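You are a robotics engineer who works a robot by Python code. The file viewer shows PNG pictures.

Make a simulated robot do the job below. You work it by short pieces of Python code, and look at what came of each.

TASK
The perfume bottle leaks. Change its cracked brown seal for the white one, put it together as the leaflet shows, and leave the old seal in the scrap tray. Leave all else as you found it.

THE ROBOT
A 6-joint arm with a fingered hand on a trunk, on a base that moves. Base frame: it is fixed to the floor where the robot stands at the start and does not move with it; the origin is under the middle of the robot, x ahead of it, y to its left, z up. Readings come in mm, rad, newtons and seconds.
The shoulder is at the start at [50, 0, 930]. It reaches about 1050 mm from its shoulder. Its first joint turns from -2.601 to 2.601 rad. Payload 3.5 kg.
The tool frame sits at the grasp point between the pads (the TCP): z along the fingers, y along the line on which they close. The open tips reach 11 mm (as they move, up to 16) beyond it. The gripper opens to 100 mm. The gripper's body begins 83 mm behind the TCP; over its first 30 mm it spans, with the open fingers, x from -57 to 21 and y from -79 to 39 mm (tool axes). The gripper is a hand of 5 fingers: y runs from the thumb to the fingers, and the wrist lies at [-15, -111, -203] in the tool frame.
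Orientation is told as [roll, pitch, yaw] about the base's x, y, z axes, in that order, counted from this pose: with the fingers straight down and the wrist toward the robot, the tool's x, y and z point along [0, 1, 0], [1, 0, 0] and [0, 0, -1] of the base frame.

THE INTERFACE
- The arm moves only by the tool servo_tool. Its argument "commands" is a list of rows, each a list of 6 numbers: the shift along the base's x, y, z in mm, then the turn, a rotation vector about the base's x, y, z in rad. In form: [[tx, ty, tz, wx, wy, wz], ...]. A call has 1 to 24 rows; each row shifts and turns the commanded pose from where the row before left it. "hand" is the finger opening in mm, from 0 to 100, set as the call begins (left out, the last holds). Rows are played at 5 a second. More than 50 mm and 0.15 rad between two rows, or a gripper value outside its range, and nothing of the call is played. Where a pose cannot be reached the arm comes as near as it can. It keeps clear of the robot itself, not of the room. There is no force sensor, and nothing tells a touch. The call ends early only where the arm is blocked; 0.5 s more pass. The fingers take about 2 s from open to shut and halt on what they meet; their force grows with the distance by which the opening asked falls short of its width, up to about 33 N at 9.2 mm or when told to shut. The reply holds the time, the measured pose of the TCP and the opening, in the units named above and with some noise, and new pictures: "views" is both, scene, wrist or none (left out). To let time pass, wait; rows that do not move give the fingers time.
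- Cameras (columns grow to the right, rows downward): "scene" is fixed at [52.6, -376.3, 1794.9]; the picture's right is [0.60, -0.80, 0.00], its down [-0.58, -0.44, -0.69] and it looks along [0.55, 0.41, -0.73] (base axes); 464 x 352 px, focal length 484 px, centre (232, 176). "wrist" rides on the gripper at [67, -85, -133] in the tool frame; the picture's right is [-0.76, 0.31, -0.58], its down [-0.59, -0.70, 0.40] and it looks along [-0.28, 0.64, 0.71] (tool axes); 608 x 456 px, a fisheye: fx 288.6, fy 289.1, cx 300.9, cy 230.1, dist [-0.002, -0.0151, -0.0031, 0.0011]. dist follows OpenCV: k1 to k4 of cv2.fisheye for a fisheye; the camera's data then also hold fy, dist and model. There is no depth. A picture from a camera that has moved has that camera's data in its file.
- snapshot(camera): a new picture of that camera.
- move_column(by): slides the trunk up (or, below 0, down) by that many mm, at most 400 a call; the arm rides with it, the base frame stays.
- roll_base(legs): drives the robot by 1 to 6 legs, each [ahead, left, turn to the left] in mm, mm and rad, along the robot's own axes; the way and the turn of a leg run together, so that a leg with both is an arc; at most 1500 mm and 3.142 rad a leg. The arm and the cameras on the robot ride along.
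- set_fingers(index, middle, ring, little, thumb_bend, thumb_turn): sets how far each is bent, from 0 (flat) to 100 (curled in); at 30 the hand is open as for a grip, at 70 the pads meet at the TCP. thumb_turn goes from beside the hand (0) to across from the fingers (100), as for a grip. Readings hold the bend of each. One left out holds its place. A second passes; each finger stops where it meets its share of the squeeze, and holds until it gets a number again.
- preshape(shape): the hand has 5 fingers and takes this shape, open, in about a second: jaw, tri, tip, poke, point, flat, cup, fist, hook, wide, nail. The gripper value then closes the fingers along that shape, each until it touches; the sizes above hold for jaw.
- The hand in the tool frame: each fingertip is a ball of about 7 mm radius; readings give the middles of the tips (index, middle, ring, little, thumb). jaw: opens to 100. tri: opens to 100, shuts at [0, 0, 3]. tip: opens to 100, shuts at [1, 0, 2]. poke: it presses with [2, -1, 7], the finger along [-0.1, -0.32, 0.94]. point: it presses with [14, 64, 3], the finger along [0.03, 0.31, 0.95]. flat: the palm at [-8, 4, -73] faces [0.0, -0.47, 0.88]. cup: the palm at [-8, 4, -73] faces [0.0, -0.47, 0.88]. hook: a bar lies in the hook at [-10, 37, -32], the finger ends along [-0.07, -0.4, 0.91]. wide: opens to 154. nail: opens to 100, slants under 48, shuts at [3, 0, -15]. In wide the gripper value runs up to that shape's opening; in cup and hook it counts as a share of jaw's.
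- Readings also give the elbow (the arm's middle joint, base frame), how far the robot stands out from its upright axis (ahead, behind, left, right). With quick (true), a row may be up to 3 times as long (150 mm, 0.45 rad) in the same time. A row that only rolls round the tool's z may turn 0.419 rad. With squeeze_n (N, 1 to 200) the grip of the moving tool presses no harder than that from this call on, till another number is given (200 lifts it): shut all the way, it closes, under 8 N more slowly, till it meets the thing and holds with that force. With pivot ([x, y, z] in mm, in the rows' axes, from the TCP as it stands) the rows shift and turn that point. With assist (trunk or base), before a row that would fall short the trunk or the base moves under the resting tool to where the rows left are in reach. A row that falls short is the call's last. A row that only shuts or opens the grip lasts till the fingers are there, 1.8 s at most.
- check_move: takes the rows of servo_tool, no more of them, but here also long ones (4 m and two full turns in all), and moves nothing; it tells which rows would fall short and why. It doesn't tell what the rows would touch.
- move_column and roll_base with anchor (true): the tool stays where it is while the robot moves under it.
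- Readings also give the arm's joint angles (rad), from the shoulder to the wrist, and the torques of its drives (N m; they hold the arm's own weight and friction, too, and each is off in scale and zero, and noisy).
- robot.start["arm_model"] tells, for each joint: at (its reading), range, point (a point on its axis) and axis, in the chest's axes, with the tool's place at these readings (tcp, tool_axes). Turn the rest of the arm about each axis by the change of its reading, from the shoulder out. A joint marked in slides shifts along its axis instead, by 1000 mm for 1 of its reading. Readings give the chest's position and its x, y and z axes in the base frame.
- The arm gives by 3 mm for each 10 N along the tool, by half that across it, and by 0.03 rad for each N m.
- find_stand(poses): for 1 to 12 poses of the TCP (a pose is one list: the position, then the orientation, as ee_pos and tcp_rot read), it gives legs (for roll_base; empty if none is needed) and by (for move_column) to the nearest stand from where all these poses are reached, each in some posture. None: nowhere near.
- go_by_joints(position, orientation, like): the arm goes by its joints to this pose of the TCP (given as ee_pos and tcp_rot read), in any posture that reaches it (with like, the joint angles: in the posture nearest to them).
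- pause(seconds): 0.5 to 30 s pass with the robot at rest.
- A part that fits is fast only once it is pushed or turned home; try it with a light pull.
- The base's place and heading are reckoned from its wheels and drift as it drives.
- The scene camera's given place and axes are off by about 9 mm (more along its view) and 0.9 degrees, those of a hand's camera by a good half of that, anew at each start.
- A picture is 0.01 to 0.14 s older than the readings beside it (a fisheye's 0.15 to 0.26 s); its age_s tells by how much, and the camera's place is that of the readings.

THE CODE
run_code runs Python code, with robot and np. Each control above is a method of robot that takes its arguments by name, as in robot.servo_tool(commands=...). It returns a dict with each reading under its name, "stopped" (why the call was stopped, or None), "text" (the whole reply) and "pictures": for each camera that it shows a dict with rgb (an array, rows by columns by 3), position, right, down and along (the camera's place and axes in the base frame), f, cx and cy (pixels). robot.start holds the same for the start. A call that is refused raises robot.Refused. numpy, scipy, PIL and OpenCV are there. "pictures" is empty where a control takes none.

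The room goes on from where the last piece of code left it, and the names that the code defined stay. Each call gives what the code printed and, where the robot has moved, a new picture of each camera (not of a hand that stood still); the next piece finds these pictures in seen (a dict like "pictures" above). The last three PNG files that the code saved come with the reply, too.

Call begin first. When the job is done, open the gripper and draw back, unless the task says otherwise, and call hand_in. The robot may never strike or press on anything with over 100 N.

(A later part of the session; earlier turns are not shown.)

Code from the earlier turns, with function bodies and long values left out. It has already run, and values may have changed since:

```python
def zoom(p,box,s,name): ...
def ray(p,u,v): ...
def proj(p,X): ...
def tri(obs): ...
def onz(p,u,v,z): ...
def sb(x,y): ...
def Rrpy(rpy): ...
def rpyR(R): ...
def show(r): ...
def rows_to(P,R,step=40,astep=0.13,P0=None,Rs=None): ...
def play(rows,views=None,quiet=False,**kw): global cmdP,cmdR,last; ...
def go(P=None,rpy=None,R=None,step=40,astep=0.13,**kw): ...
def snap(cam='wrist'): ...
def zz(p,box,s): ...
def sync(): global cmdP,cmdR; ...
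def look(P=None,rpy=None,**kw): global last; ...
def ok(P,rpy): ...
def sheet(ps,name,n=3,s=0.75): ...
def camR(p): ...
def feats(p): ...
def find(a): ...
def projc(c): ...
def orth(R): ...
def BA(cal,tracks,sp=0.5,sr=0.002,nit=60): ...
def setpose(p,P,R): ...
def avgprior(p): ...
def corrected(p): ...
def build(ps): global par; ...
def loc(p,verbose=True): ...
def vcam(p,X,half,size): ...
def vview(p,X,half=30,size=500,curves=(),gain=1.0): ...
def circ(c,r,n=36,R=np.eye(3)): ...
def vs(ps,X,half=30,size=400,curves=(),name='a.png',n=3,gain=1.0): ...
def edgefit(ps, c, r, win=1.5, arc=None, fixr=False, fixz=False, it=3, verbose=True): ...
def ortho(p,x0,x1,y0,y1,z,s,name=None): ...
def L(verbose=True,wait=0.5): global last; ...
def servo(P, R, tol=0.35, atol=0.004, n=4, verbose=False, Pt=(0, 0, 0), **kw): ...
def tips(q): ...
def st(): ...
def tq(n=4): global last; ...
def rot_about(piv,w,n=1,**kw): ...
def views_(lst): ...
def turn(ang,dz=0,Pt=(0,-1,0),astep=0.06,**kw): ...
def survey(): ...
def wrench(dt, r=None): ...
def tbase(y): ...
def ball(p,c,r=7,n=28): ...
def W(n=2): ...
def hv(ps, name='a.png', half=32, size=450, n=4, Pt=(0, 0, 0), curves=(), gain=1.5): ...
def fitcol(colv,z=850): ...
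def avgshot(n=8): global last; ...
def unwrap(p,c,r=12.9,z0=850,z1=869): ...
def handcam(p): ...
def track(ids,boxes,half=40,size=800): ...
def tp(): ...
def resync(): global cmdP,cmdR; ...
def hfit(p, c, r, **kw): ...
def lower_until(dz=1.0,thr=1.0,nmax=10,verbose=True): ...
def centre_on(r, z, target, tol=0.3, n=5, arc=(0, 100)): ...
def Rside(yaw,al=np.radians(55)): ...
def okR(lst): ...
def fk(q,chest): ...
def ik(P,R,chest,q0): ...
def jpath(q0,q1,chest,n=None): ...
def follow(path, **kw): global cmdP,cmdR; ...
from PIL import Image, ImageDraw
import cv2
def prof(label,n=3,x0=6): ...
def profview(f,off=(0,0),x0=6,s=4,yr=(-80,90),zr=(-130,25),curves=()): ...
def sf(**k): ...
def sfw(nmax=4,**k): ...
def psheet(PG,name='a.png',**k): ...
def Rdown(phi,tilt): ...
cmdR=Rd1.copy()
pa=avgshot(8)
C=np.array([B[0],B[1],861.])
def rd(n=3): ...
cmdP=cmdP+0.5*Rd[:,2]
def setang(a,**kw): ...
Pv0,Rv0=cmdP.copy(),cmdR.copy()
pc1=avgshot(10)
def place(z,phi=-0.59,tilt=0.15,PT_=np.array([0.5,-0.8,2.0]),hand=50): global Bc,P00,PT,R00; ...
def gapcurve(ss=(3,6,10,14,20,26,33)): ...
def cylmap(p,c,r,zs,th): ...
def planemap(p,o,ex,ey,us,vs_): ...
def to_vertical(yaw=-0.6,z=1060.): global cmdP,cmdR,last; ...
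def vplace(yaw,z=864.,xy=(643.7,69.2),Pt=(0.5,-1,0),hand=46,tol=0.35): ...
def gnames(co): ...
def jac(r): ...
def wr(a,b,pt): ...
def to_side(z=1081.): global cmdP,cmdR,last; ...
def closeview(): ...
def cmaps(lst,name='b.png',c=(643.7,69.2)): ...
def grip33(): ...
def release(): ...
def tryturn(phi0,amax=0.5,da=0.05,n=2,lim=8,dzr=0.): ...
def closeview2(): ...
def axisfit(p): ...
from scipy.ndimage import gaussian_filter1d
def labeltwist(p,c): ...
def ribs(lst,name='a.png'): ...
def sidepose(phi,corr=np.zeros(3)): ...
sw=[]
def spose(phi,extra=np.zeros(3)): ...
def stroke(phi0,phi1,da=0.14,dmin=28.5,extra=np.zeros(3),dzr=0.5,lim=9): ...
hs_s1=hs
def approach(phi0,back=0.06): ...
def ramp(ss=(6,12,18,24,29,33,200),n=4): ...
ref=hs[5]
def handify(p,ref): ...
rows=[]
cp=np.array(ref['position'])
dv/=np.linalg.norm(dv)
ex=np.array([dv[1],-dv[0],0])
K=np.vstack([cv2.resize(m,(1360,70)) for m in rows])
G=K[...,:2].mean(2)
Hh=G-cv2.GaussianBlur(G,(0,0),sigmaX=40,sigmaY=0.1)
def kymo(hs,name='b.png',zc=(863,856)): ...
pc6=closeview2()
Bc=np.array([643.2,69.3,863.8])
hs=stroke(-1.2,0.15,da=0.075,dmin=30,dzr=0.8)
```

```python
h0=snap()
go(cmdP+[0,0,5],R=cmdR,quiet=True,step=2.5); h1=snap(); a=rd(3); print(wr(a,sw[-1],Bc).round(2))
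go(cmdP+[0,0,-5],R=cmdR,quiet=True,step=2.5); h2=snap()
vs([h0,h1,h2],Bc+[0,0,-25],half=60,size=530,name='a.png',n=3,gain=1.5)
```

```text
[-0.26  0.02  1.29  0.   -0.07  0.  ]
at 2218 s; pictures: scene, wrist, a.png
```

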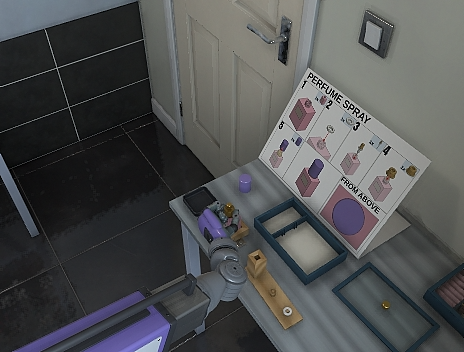

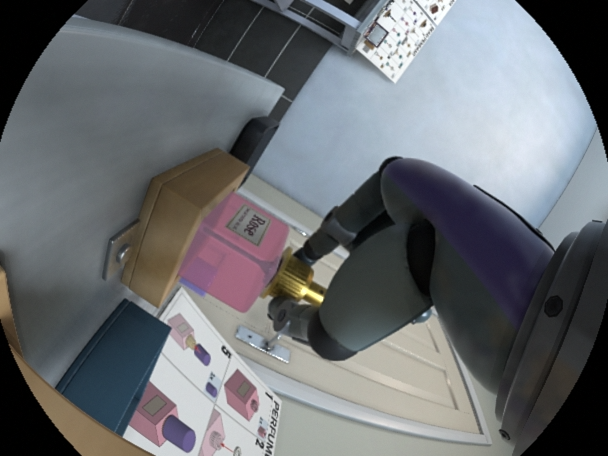

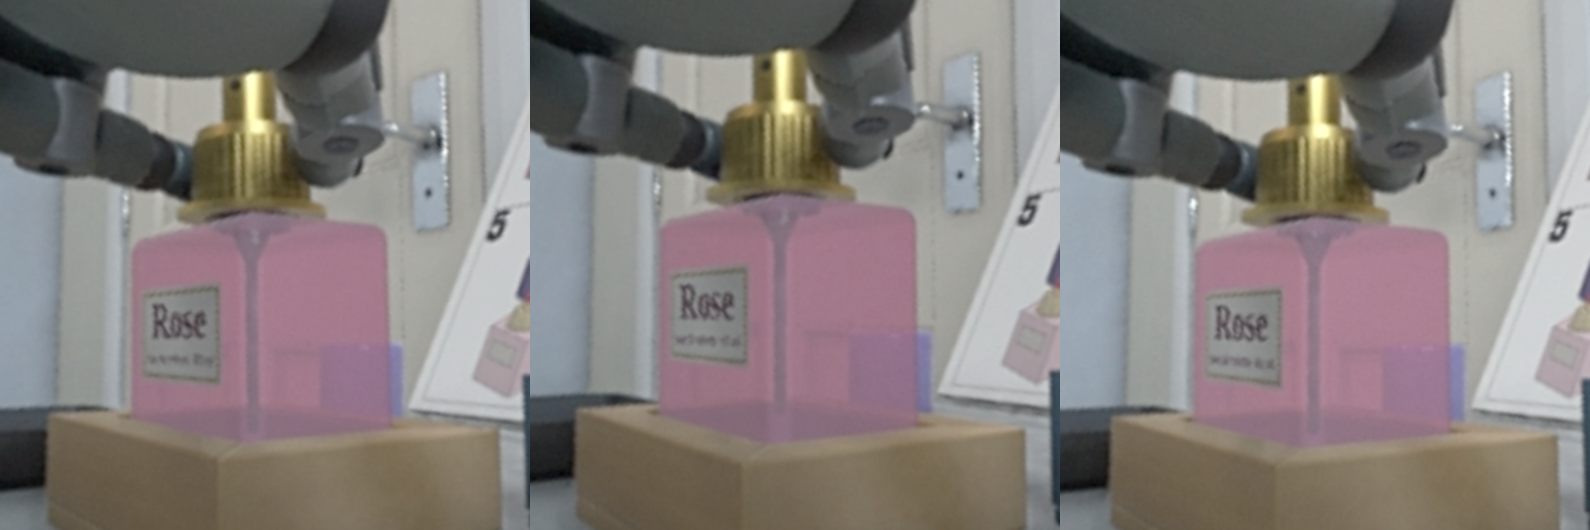

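```python
def lifttest(dz=5):
    h0=snap()
    go(cmdP+[0,0,dz],R=cmdR,quiet=True,step=2.5); h1=snap()
    go(cmdP+[0,0,-dz],R=cmdR,quiet=True,step=2.5); h2=snap()
    vs([h0,h1,h2],Bc+[0,0,-20],half=45,size=530,name='a.png',n=3,gain=1.5)
release()
Bc=np.array([643.2,69.3,863.8])
approach(-1.2)
ramp((6,12,16))
hs=stroke(-1.2,0.15,da=0.09,dmin=30,dzr=0.8)
kymo(hs)
lifttest()
```

```text
collar in tool [ 0.54 -2.69  2.69]
[(6, 37.6, 27.7), (12, 36.1, 27.5), (16, 36.1, 26.1)] [[1.5, 14.8, 3.0], [-0.6, -21.2, 1.6]]
-1.11 36.1 [[1.5, 14.8, 3.0], [-0.6, -21.2, 1.6]] [-1.11  0.54 -2.44 -0.17 -0.52  0.35]
-1.02 34.3 [[1.5, 14.8, 3.0], [0.2, -19.5, 2.1]] [-0.75  1.15 -2.27 -0.02 -0.16  0.17]
-0.93 36.0 [[1.5, 14.8, 3.0], [-0.4, -21.1, 1.8]] [ 0.59 -0.26 -2.1  -0.06 -0.5   0.47]
-0.84 36.0 [[1.5, 14.8, 3.0], [-0.4, -21.1, 1.8]] [-0.03  0.45 -0.26  0.22 -0.22  0.44]
-0.75 35.1 [[1.9, 13.9, 2.9], [-0.4, -21.1, 1.8]] [-0.41  1.02 -0.64 -0.01 -0.38  0.12]
-0.66 34.2 [[1.9, 13.9, 2.9], [0.7, -20.3, 1.5]] [ 0.33 -1.68  1.23  0.26 -0.1   0.92]
-0.57 34.2 [[1.9, 13.9, 2.9], [0.7, -20.3, 1.5]] [-0.17 -1.64 -0.03  0.33 -0.5   1.3 ]
-0.48 34.2 [[1.9, 13.9, 2.9], [0.7, -20.3, 1.5]] [-0.38 -0.8  -0.77  0.11 -0.31  0.49]
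-0.39 34.2 [[1.9, 13.9, 2.9], [0.7, -20.3, 1.5]] [ 0.51 -1.1   1.81  0.03  0.41  0.51]
-0.3 34.2 [[1.9, 13.9, 2.9], [0.7, -20.3, 1.5]] [-0.57 -0.97  2.21  0.07  0.35  0.46]
-0.21 34.2 [[1.9, 13.9, 2.9], [0.7, -20.3, 1.5]] [-1.66 -0.61  0.37  0.19 -0.41  0.08]
-0.12 34.0 [[1.9, 13.9, 2.9], [1.0, -20.0, 1.0]] [-0.2   0.74  1.38 -0.05 -0.02 -0.25]
-0.03 34.0 [[1.9, 13.9, 2.9], [-0.4, -20.0, 2.5]] [-0.09 -0.59  0.61 -0.01  0.1   0.23]
0.06 34.0 [[1.9, 13.9, 2.9], [-0.4, -20.0, 2.5]] [-0.07 -0.96  2.1  -0.12  0.32  0.33]
0.15 34.0 [[1.9, 13.9, 2.9], [-0.4, -20.0, 2.5]] [-0.89  1.2  -0.63  0.02 -0.34 -0.52]
at 2249 s; pictures: scene, wrist, b.png, a.png
```

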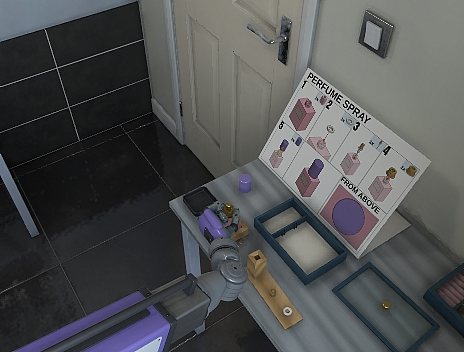

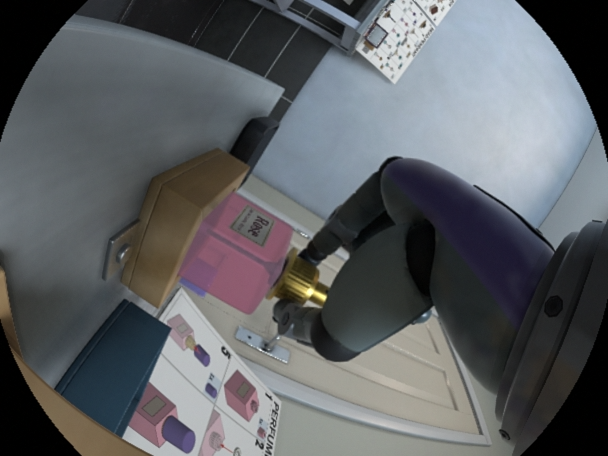

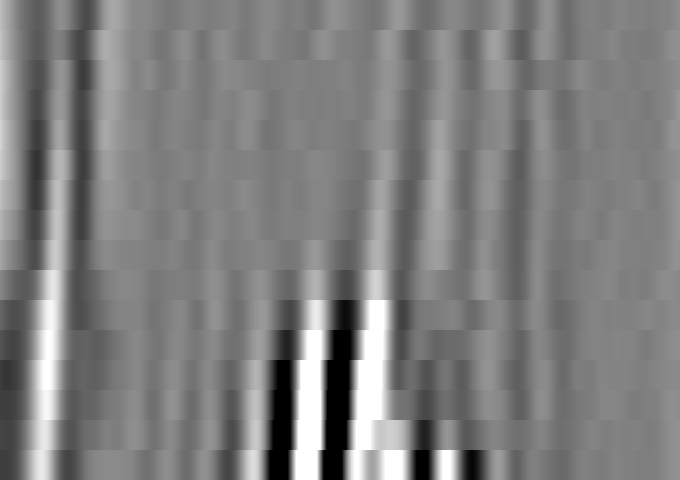

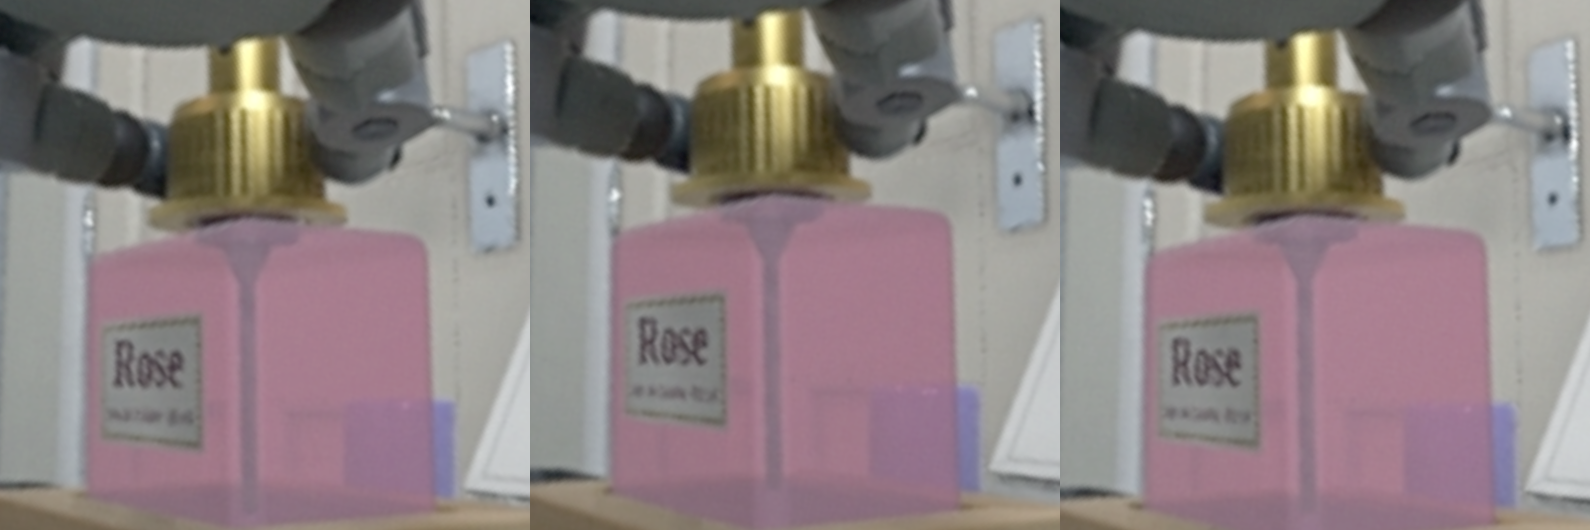

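```python
import io, contextlib
def quiet(f,*a,**k):
    buf=io.StringIO()
    with contextlib.redirect_stdout(buf): out=f(*a,**k)
    ls=buf.getvalue().strip().split('\n'); print(len(ls),'steps; last:',ls[-1]); return out
release()
Bc=np.array([643.2,69.3,864.3])
approach(-1.2)
ramp((6,12))
hs=quiet(stroke,-1.2,0.15,da=0.09,dmin=30,dzr=0.8)
kymo(hs)
lifttest()
```

```text
collar in tool [ 0.58 -4.2   1.93]
[(6, 36.8, 20.5), (12, 35.5, 18.6)] [[0.6, 12.7, 3.2], [0.3, -22.8, 3.3]]
15 steps; last: 0.15 35.2 [[1.7, 14.6, 3.0], [1.3, -20.6, 2.5]] [ 0.74  0.34  2.8  -0.29  0.41  0.06]
at 2279 s; pictures: scene, wrist, b.png, a.png
```

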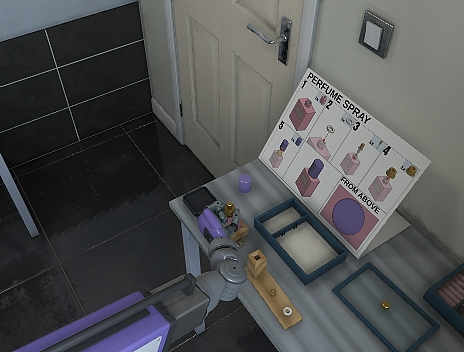

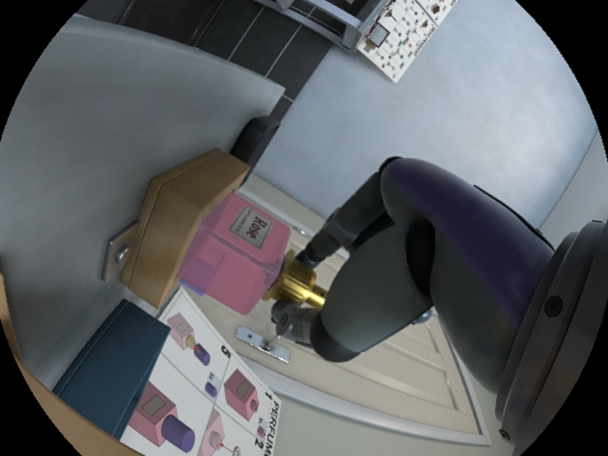

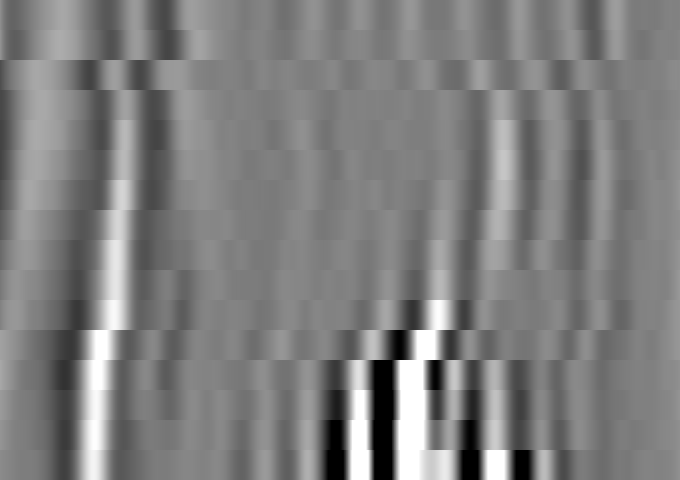

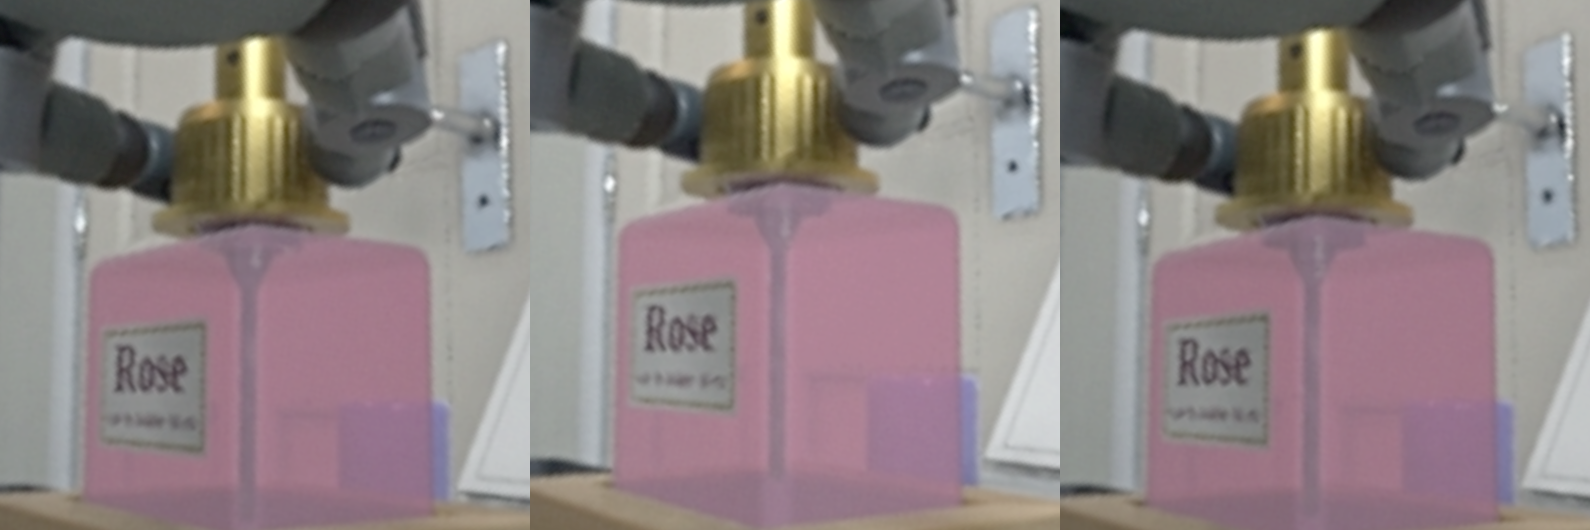

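```python
release()
go(cmdP+[0,0,45],R=cmdR,quiet=True,step=15)
pc7=closeview2()
vs([pc6,pc7],C+[0,0,2],half=25,size=800,curves=(),name='a.png',n=2,gain=1.5)
go(Pv0+[0,0,18],R=Rv0,quiet=True,step=25)
go(Pv0+[0,0,-22],R=Rv0,quiet=True,step=20,hand=70)
pl1=avgshot(8)
vs([pa,pl1],C+[0,0,2],half=28,size=800,curves=(),name='b.png',n=2,gain=1.5)
```

```text
servo it 2 err [ 0.56  0.11 -0.9 ] ang mrad [-2.45  3.43  5.52] TCP [728.6   61.94 940.94]
noise 5.1691726281603545
loc n 440 d [ 0.52 -0.72 -1.58] TCP [728.68  61.89 940.86] rpy(mrad) [-1419.5    -2.7   973.9] sd [0.13 0.13 0.25]
noise 2.5538379762125984
loc n 301 d [ 0.22 -0.43 -0.98] TCP [645.3   69.48 901.13] rpy(mrad) [-1408.1     4.4   983.4] sd [0.24 0.34 0.41]
at 2303 s; pictures: scene, wrist, a.png, b.png
```

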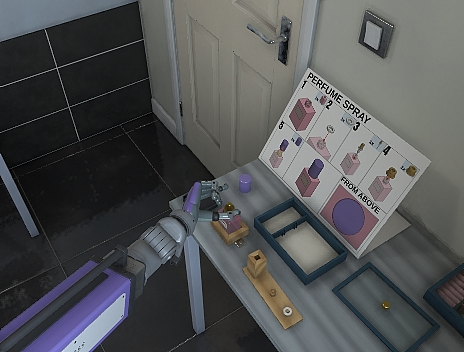

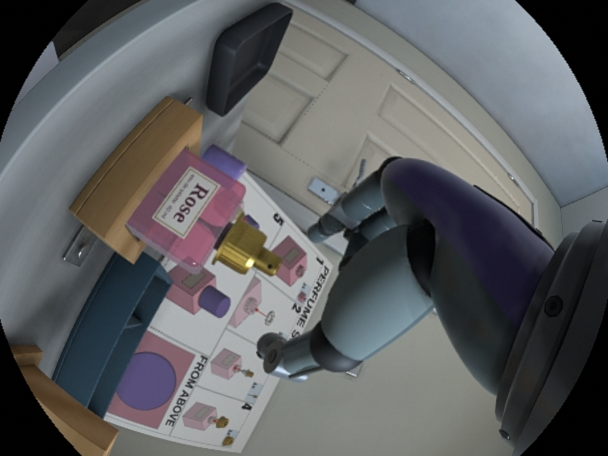

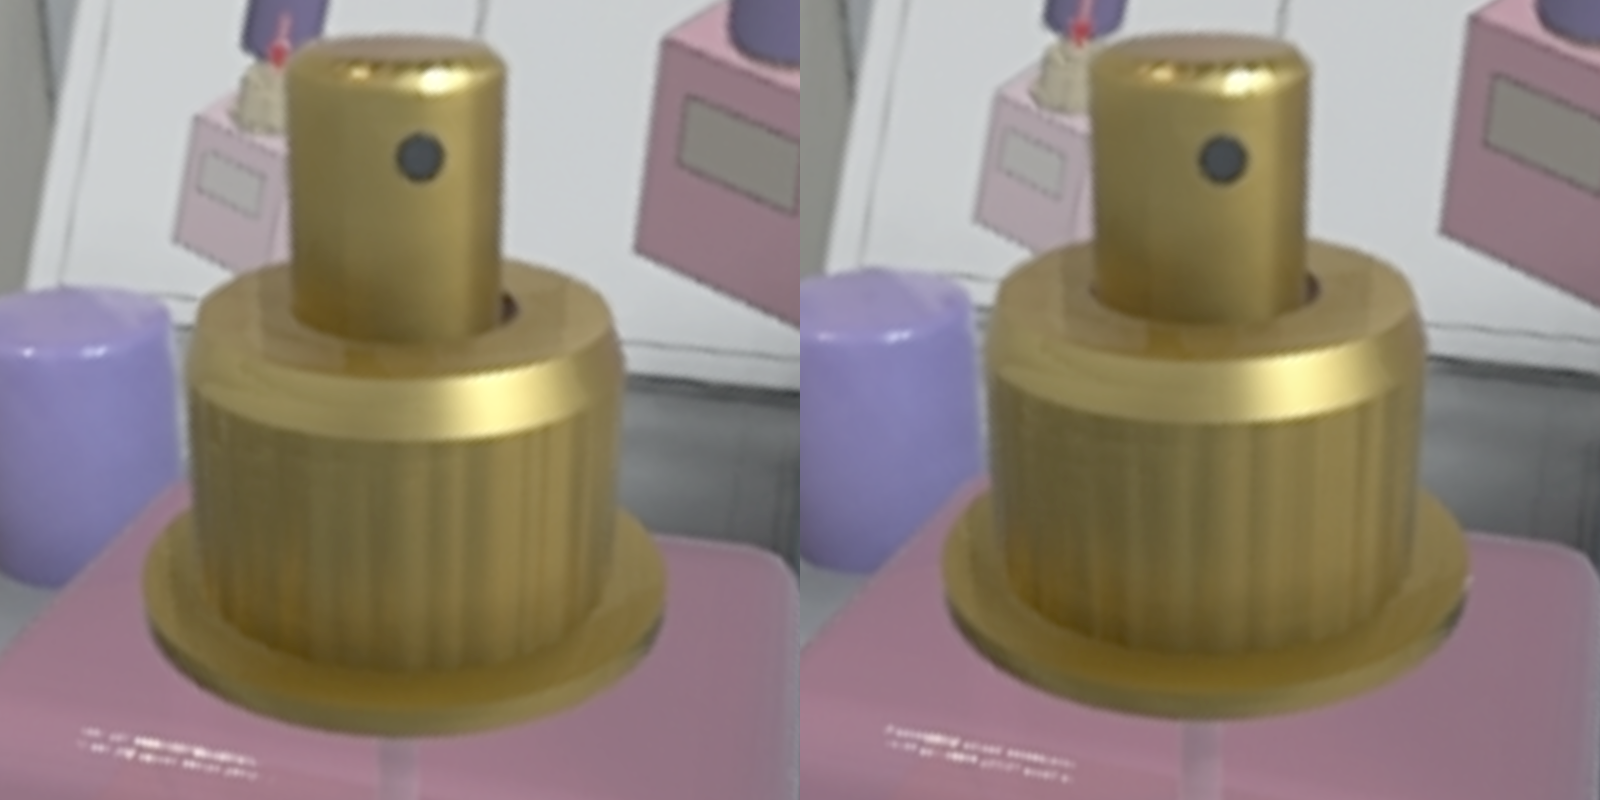

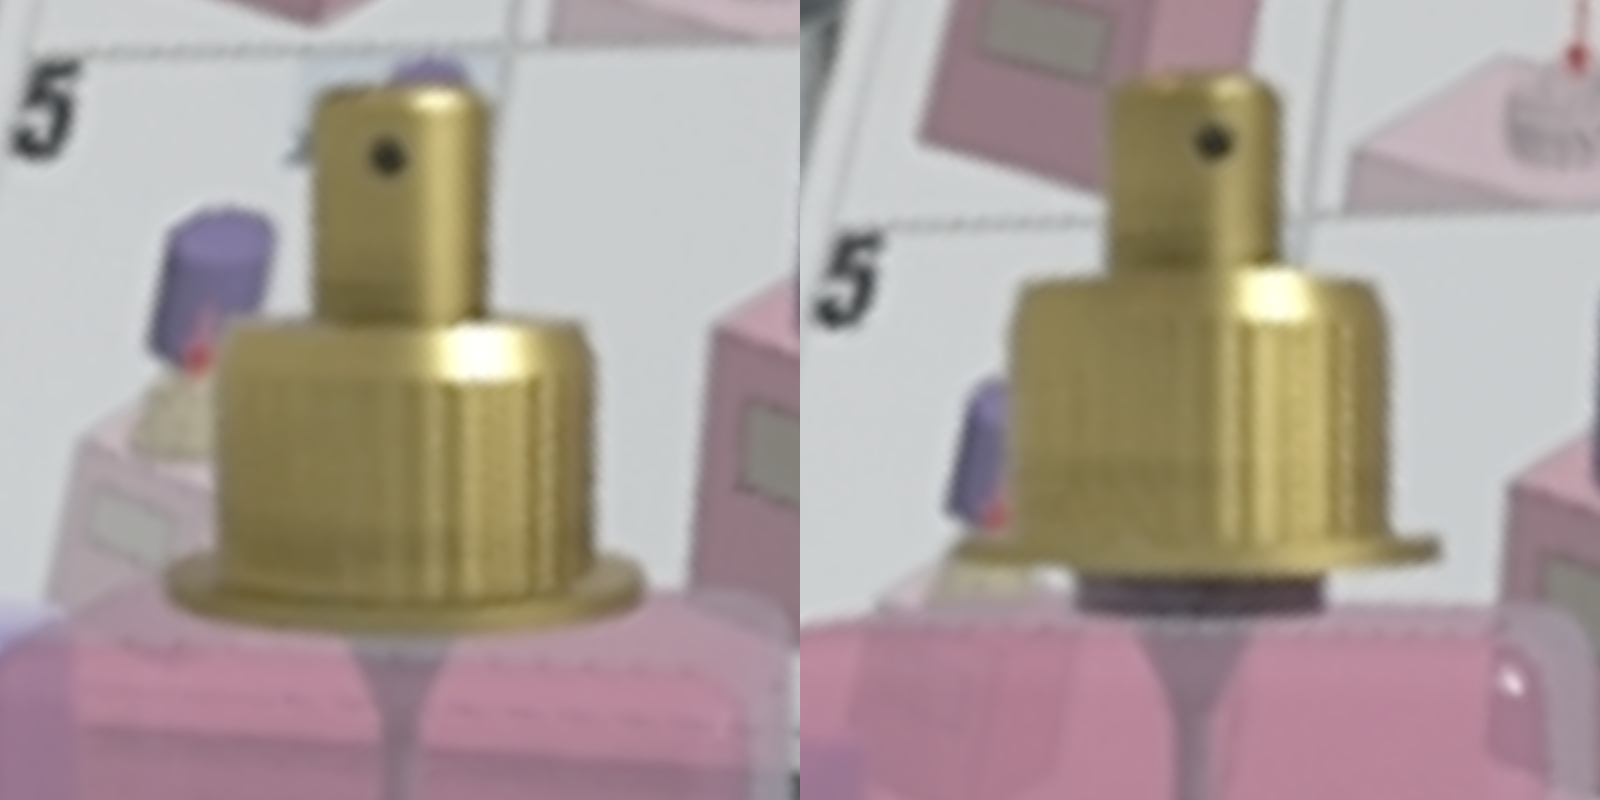

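```python
Bc=np.array([643.0,69.3,864.3]); PT=np.array([0.3,-1.5,2.8])
approach(-1.2)
ramp((6,12,16))
hs=quiet(stroke,-1.2,0.15,da=0.09,dmin=30,dzr=0.8)
kymo(hs)
lifttest()
```

```text
collar in tool [-0.3  -4.35  1.83]
[(6, 36.0, 21.1), (12, 35.4, 19.2), (16, 34.2, 16.0)] [[3.7, 12.1, 3.7], [1.9, -22.0, 2.7]]
15 steps; last: 0.15 34.1 [[3.7, 12.1, 3.7], [3.5, -22.0, 3.6]] [-2.42 -3.76 -4.26  0.07 -0.13  0.22]
at 2330 s; pictures: scene, wrist, b.png, a.png
```

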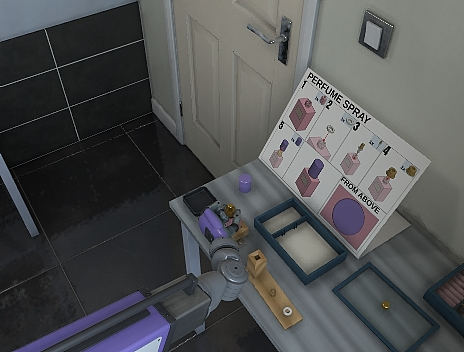

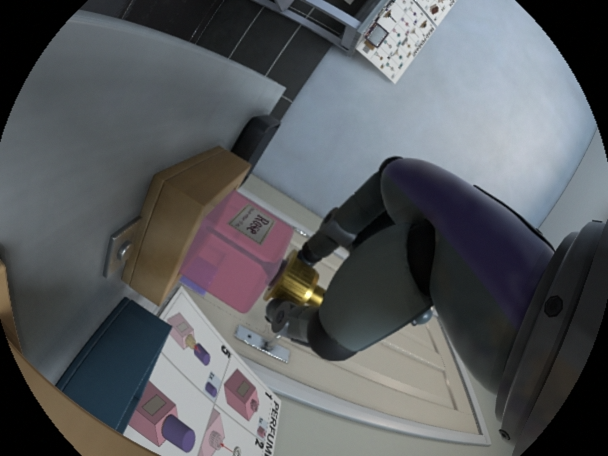

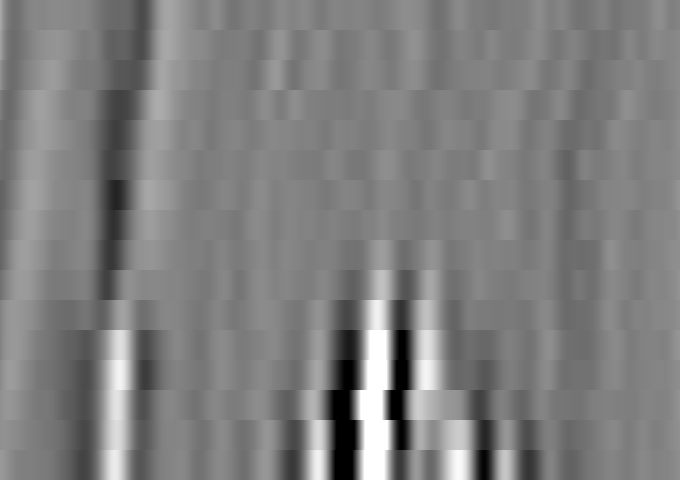

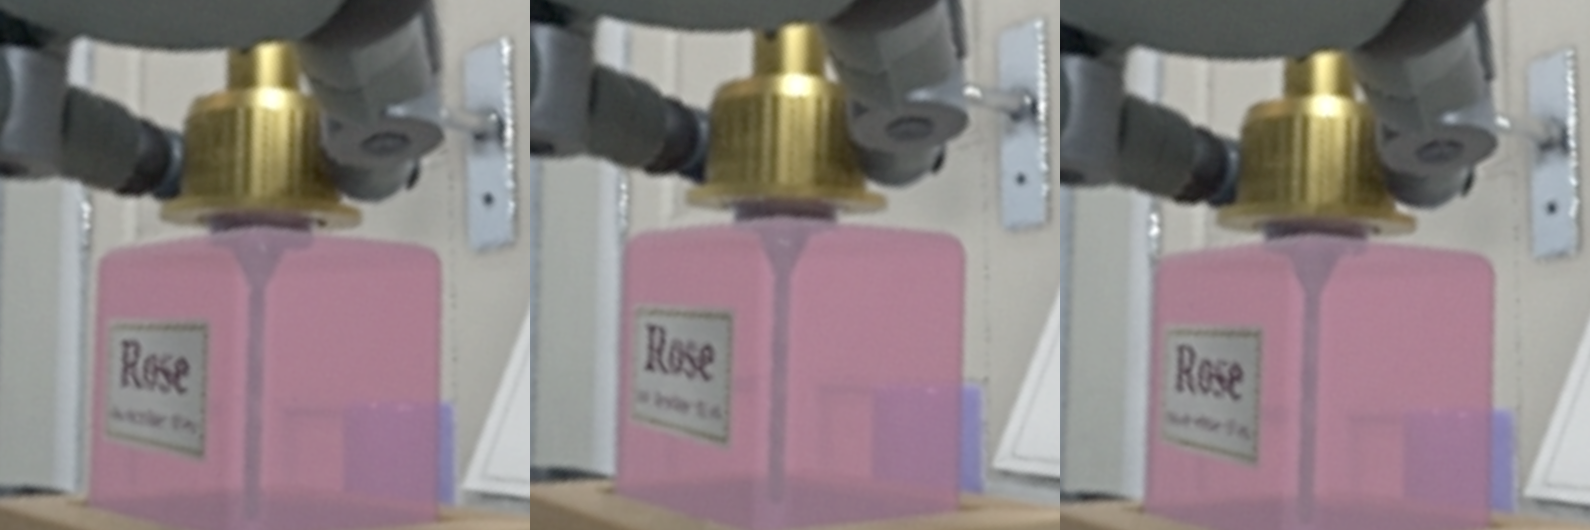

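```python
release()
go(cmdP+[0,0,45],R=cmdR,quiet=True,step=15)
go(Pv0+[0,0,-22],R=Rv0,quiet=True,step=20,hand=70,astep=0.08)
pl2=avgshot(8)
vs([pl1,pl2],C+[0,0,2],half=28,size=800,curves=(),name='b.png',n=2,gain=1.5)
def leave_side():
    go(np.array([655,67,960.]),R=Rdown(-0.5,0.15),quiet=True)
    go(np.array([660,65,1000.]),R=Rdown(-0.3,0.15),quiet=True)
    go(np.array([655,69,1081.]),R=Rdown(-0.1,0.15),quiet=True)
leave_side()
to_vertical(-1.0)
last=robot.preshape(shape='tri')
go(np.array([643.2,69.3,930.]),rpy=[0,0,-0.6],quiet=True,hand=50)
resync()
colv=survey()
print(fitcol(colv,853))
```

```text
noise 7.345241005370404
loc n 290 d [-0.45 -0.56 -0.48] TCP [644.65  68.96 900.68] rpy(mrad) [-1406.4     3.2   993.4] sd [0.24 0.27 0.42]
[-0.25  1.78  0.    0.17 -0.61 -1.55  1.18] 8.34440843978177e-13
None [642.9, 70.3, 1059.8] [0.001, 0.0, -0.999] [-0.243, 1.785, 0.0, 0.171, -0.606, -1.55, 1.183] [-97.1, 1.0, 1124.5]
loc n 530 d [ 0.24 -0.61  0.3 ] TCP [599.42  38.36 913.45] rpy(mrad) [  -0.5    0.1 -501.7] sd [0.12 0.12 0.23]
loc n 579 d [ 0.27  0.5  -0.03] TCP [629.18   8.03 908.56] rpy(mrad) [-0.  -4.8 -0.6] sd [0.08 0.11 0.17]
loc n 501 d [-0.13  0.16 -0.95] TCP [657.78  48.29 915.24] rpy(mrad) [-1.6 -1.  -1.7] sd [0.1  0.11 0.17]
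loc n 317 d [-0.07  0.05 -1.07] TCP [678.68  17.65 911.24] rpy(mrad) [  3.5   3.2 599.7] sd [0.11 0.14 0.2 ]
circle [642.8   68.81 852.79  16.9 ] n 132 mad 0.162
circle [642.71  68.94 883.45   6.3 ] n 131 mad 0.183
(array([642.8 ,  68.81, 852.79,  16.9 ]), array([642.71,  68.94, 883.45,   6.3 ]))
at 2358 s; pictures: scene, wrist, b.png
```

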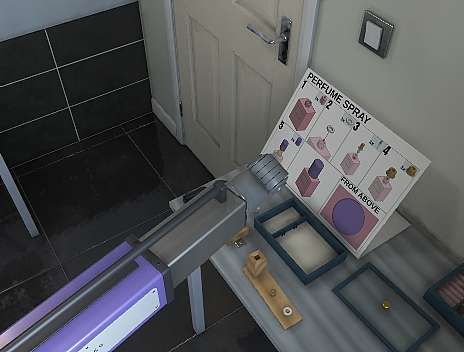

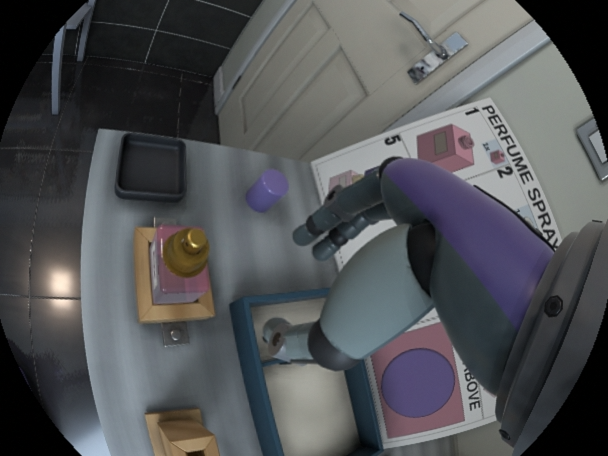

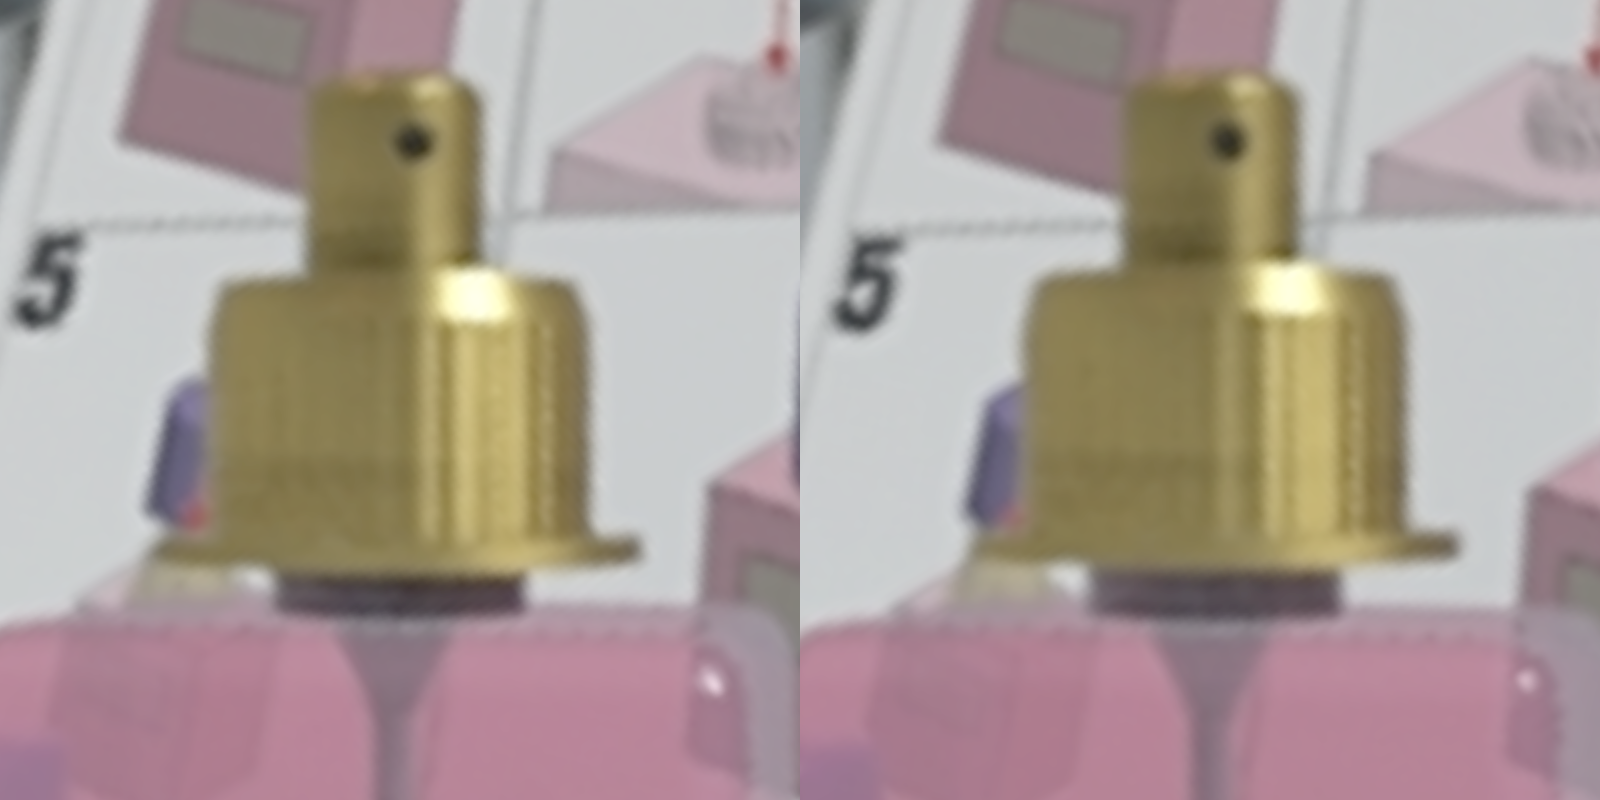

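```python
Bxy=np.array([642.8,68.85])
go(np.array([*Bxy,925.]),rpy=[0,0,-1.1],quiet=True,hand=46)
vplace(-1.1,z=867.,xy=Bxy)
print(W(3).round(2))
play([[0]*6]*8,quiet=True,hand=0,squeeze_n=9)
print(last['fingertips'],W(3).round(2))
hs=[snap()]
for i in range(11):
    turn(0.22,dz=0.12,Pt=(0.5,-1,0),quiet=True); w=W(2); hs.append(snap())
    print(round(rpyR(cmdR)[2],2),np.round(w,2),np.array(last['fingertips'])[[0,1,4],:2].tolist())
    if np.linalg.norm(w[:2])>4: break
hv(hs,half=30,size=400,n=4,Pt=(0,0,3))
```

```text
servo it 4 err [ 0.23 -0.41  0.72] ang mrad [ 2.26  0.21 -8.27] TCP [642.59  68.14 866.28]
[ 0.08 -0.33 -0.01  0.01  0.04 -0.  ]
[[9.4, 15.2, 3.5], [-9.0, 14.7, 3.3], [-22.5, -20.3, -53.8], [-31.5, -17.8, -62.3], [-0.2, -20.0, 2.5]] [-0.23 -0.2   0.07 -0.02  0.03 -0.02]
-0.88 [-0.57 -0.67  0.1  -0.02  0.02  0.04] [[9.4, 15.2], [-9.0, 14.7], [0.5, -19.7]]
-0.66 [-0.19 -0.36  0.79 -0.04  0.01 -0.  ] [[8.6, 13.8], [-7.1, 15.0], [0.5, -19.7]]
-0.44 [ 0.55 -0.5   0.38  0.   -0.01  0.01] [[8.6, 13.8], [-7.1, 15.0], [0.5, -19.7]]
-0.22 [ 0.53 -1.32 -0.18  0.02  0.02  0.01] [[8.0, 15.1], [-8.4, 14.1], [-0.1, -19.8]]
0.0 [ 0.38 -0.64 -0.76 -0.02 -0.02 -0.01] [[8.0, 15.1], [-8.4, 14.1], [-0.1, -19.8]]
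0.22 [-0.14 -0.59 -0.29 -0.06  0.   -0.04] [[8.0, 15.1], [-8.4, 14.1], [-1.5, -19.5]]
0.44 [ 0.71 -1.1  -0.96 -0.03  0.02  0.01] [[8.0, 15.1], [-8.4, 14.1], [-1.5, -19.5]]
0.66 [ 0.11 -1.83 -1.75 -0.01  0.02  0.01] [[9.0, 13.7], [-8.4, 14.1], [-1.5, -19.5]]
0.88 [-0.26 -1.42 -0.72 -0.02  0.02 -0.01] [[8.5, 13.4], [-7.7, 14.5], [0.2, -21.3]]
1.1 [ 0.61 -0.81 -0.11  0.02  0.02  0.02] [[8.5, 13.4], [-8.0, 15.1], [0.1, -19.9]]
1.32 [ 0.61 -1.85 -1.17  0.    0.04  0.  ] [[8.5, 13.4], [-8.9, 14.9], [0.1, -19.9]]
at 2397 s; pictures: scene, wrist, a.png
```

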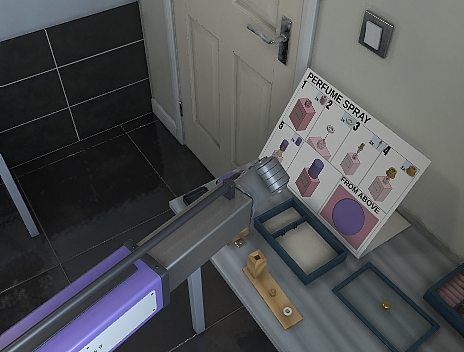

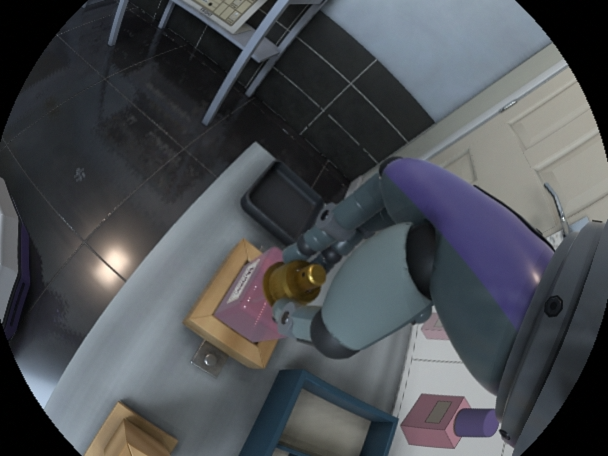

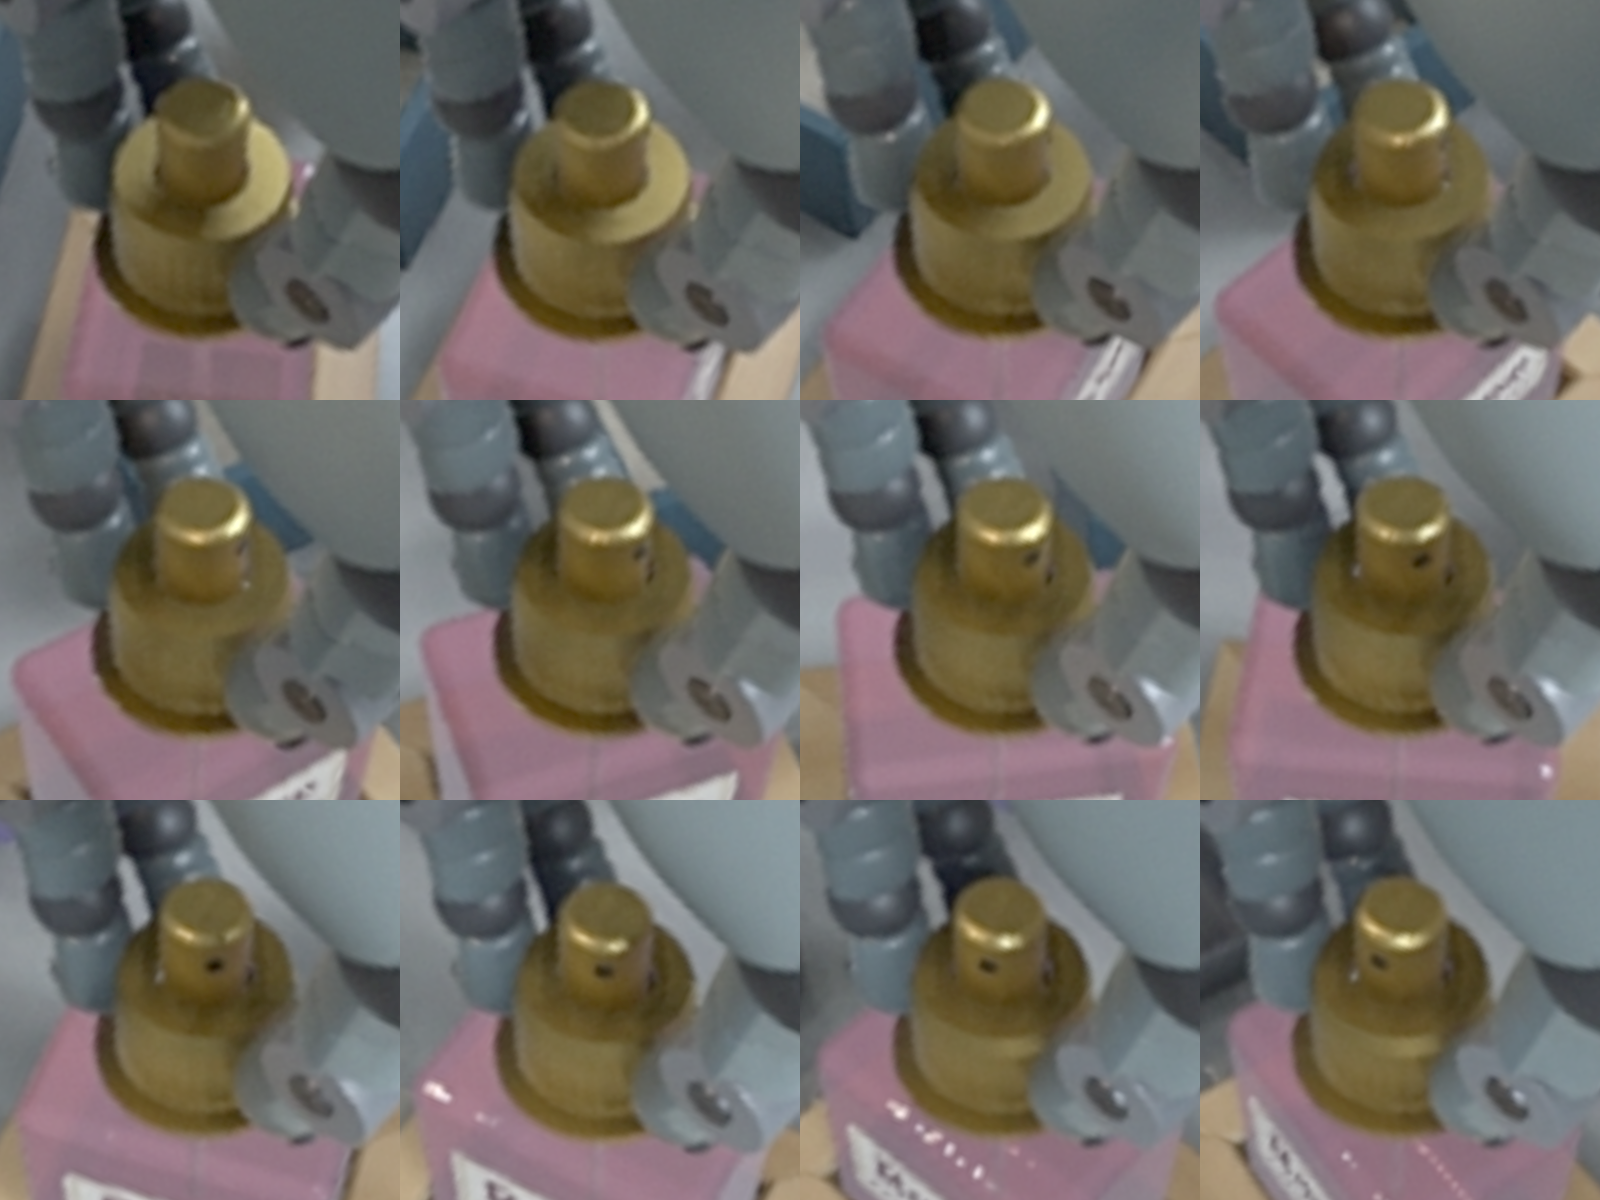

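```python
q=L(); print((q['P']+q['R']@np.array([.5,-1,0])).round(1))
hs=[q]
for i in range(3):
    go(cmdP+[0,0.3,2],R=cmdR,quiet=True); print(W(3).round(2)); hs.append(snap())
hv(hs,half=36,size=400,n=4,Pt=(0,0,6))
```

```text
loc n 72 d [-0.04  0.52 -0.37] TCP [644.47  68.88 866.93] rpy(mrad) [   3.7    2.8 1318.1] sd [0.16 0.28 0.27]
[643.7  68.  866.9]
[ 0.47 -0.53  1.05  0.    0.01  0.08]
[ 0.19 -0.44  1.9   0.06  0.02  0.03]
[ 0.22 -0.2   1.26  0.01  0.03 -0.  ]
at 2404 s; pictures: scene, wrist, a.png
```

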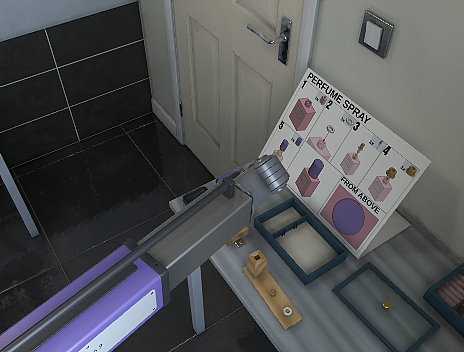

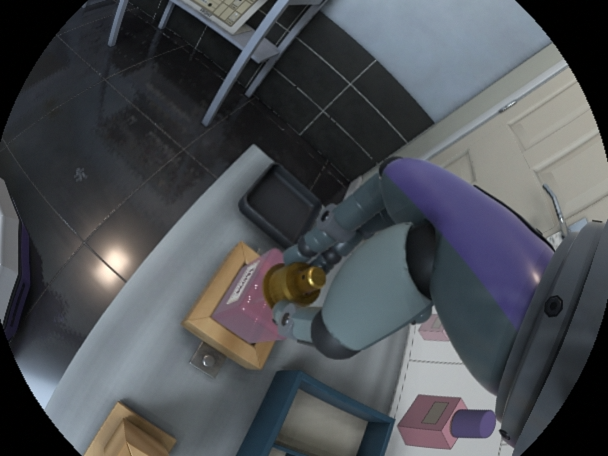

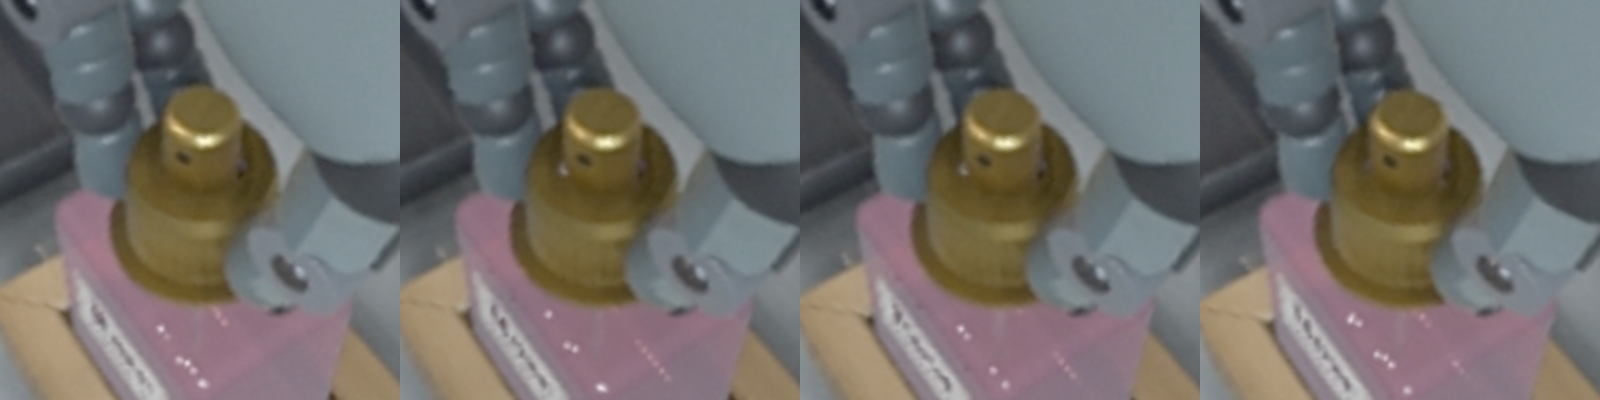

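```python
go(cmdP+[0,-0.3,-6],R=cmdR,quiet=True,step=3); print(W(2).round(2))
play([[0]*6]*6,quiet=True,hand=46)
turn(-2.42,Pt=(0.5,-1,0),astep=0.12,quiet=True)
def colmeas(z):
    q=L(verbose=False); c=edgefit([q],np.array([*Bxy,z]),16.9,win=2.0,arc=(0,100),fixr=True,fixz=True,verbose=False); return c
print(colmeas(853.5))
vplace(-1.1,z=868.,xy=Bxy)
play([[0]*6]*8,quiet=True,hand=0,squeeze_n=8)
print(last['fingertips'],W(3).round(2))
hs=[snap()]
for i in range(6):
    turn(0.4,dz=0.35,Pt=(0.5,-1,0),quiet=True); w=W(2); hs.append(snap())
    print(round(rpyR(cmdR)[2],2),np.round(w,2),np.array(last['fingertips'])[[0,1,4],:2].tolist())
    if np.linalg.norm(w[:2])>4: break
go(cmdP+[0,0,5],R=cmdR,quiet=True,step=2); print(W(3).round(2)); hs.append(snap())
hv(hs,half=30,size=400,n=4,Pt=(0,0,3))
```

```text
[ 0.51 -1.62 -1.03  0.04  0.06  0.03]
[643.43  69.18 853.5   16.9 ]
servo it 4 err [-0.03  0.24 -0.25] ang mrad [-1.75 -6.11 -3.67] TCP [642.84  67.49 868.24]
[[8.2, 14.8, 3.6], [-9.0, 12.5, 4.2], [-22.8, -19.5, -54.2], [-31.8, -16.4, -61.5], [0.0, -21.4, 3.0]] [0.52 0.33 0.16 0.01 0.04 0.  ]
-0.7 [ 0.81  0.67 -1.09 -0.06 -0.   -0.06] [[8.4, 14.9], [-8.5, 13.7], [0.8, -21.3]]
-0.3 [ 0.   -0.25 -0.22 -0.02  0.05  0.03] [[8.4, 14.9], [-8.5, 13.7], [-0.2, -20.8]]
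0.1 [-0.73 -0.11 -0.18  0.    0.02 -0.  ] [[8.4, 14.9], [-8.5, 13.7], [0.1, -20.2]]
0.5 [-0.72 -0.01 -1.5   0.01  0.02  0.06] [[9.2, 15.0], [-8.0, 13.3], [0.1, -19.9]]
0.9 [-0.59 -0.6  -1.26 -0.01  0.02 -0.03] [[10.0, 16.1], [-8.0, 12.7], [1.3, -19.7]]
1.3 [-1.33 -1.43 -2.68  0.05  0.04  0.06] [[10.0, 16.1], [-8.0, 12.7], [1.3, -19.7]]
[-0.02 -0.52  1.53  0.02  0.02 -0.01]
at 2443 s; pictures: scene, wrist, a.png
```

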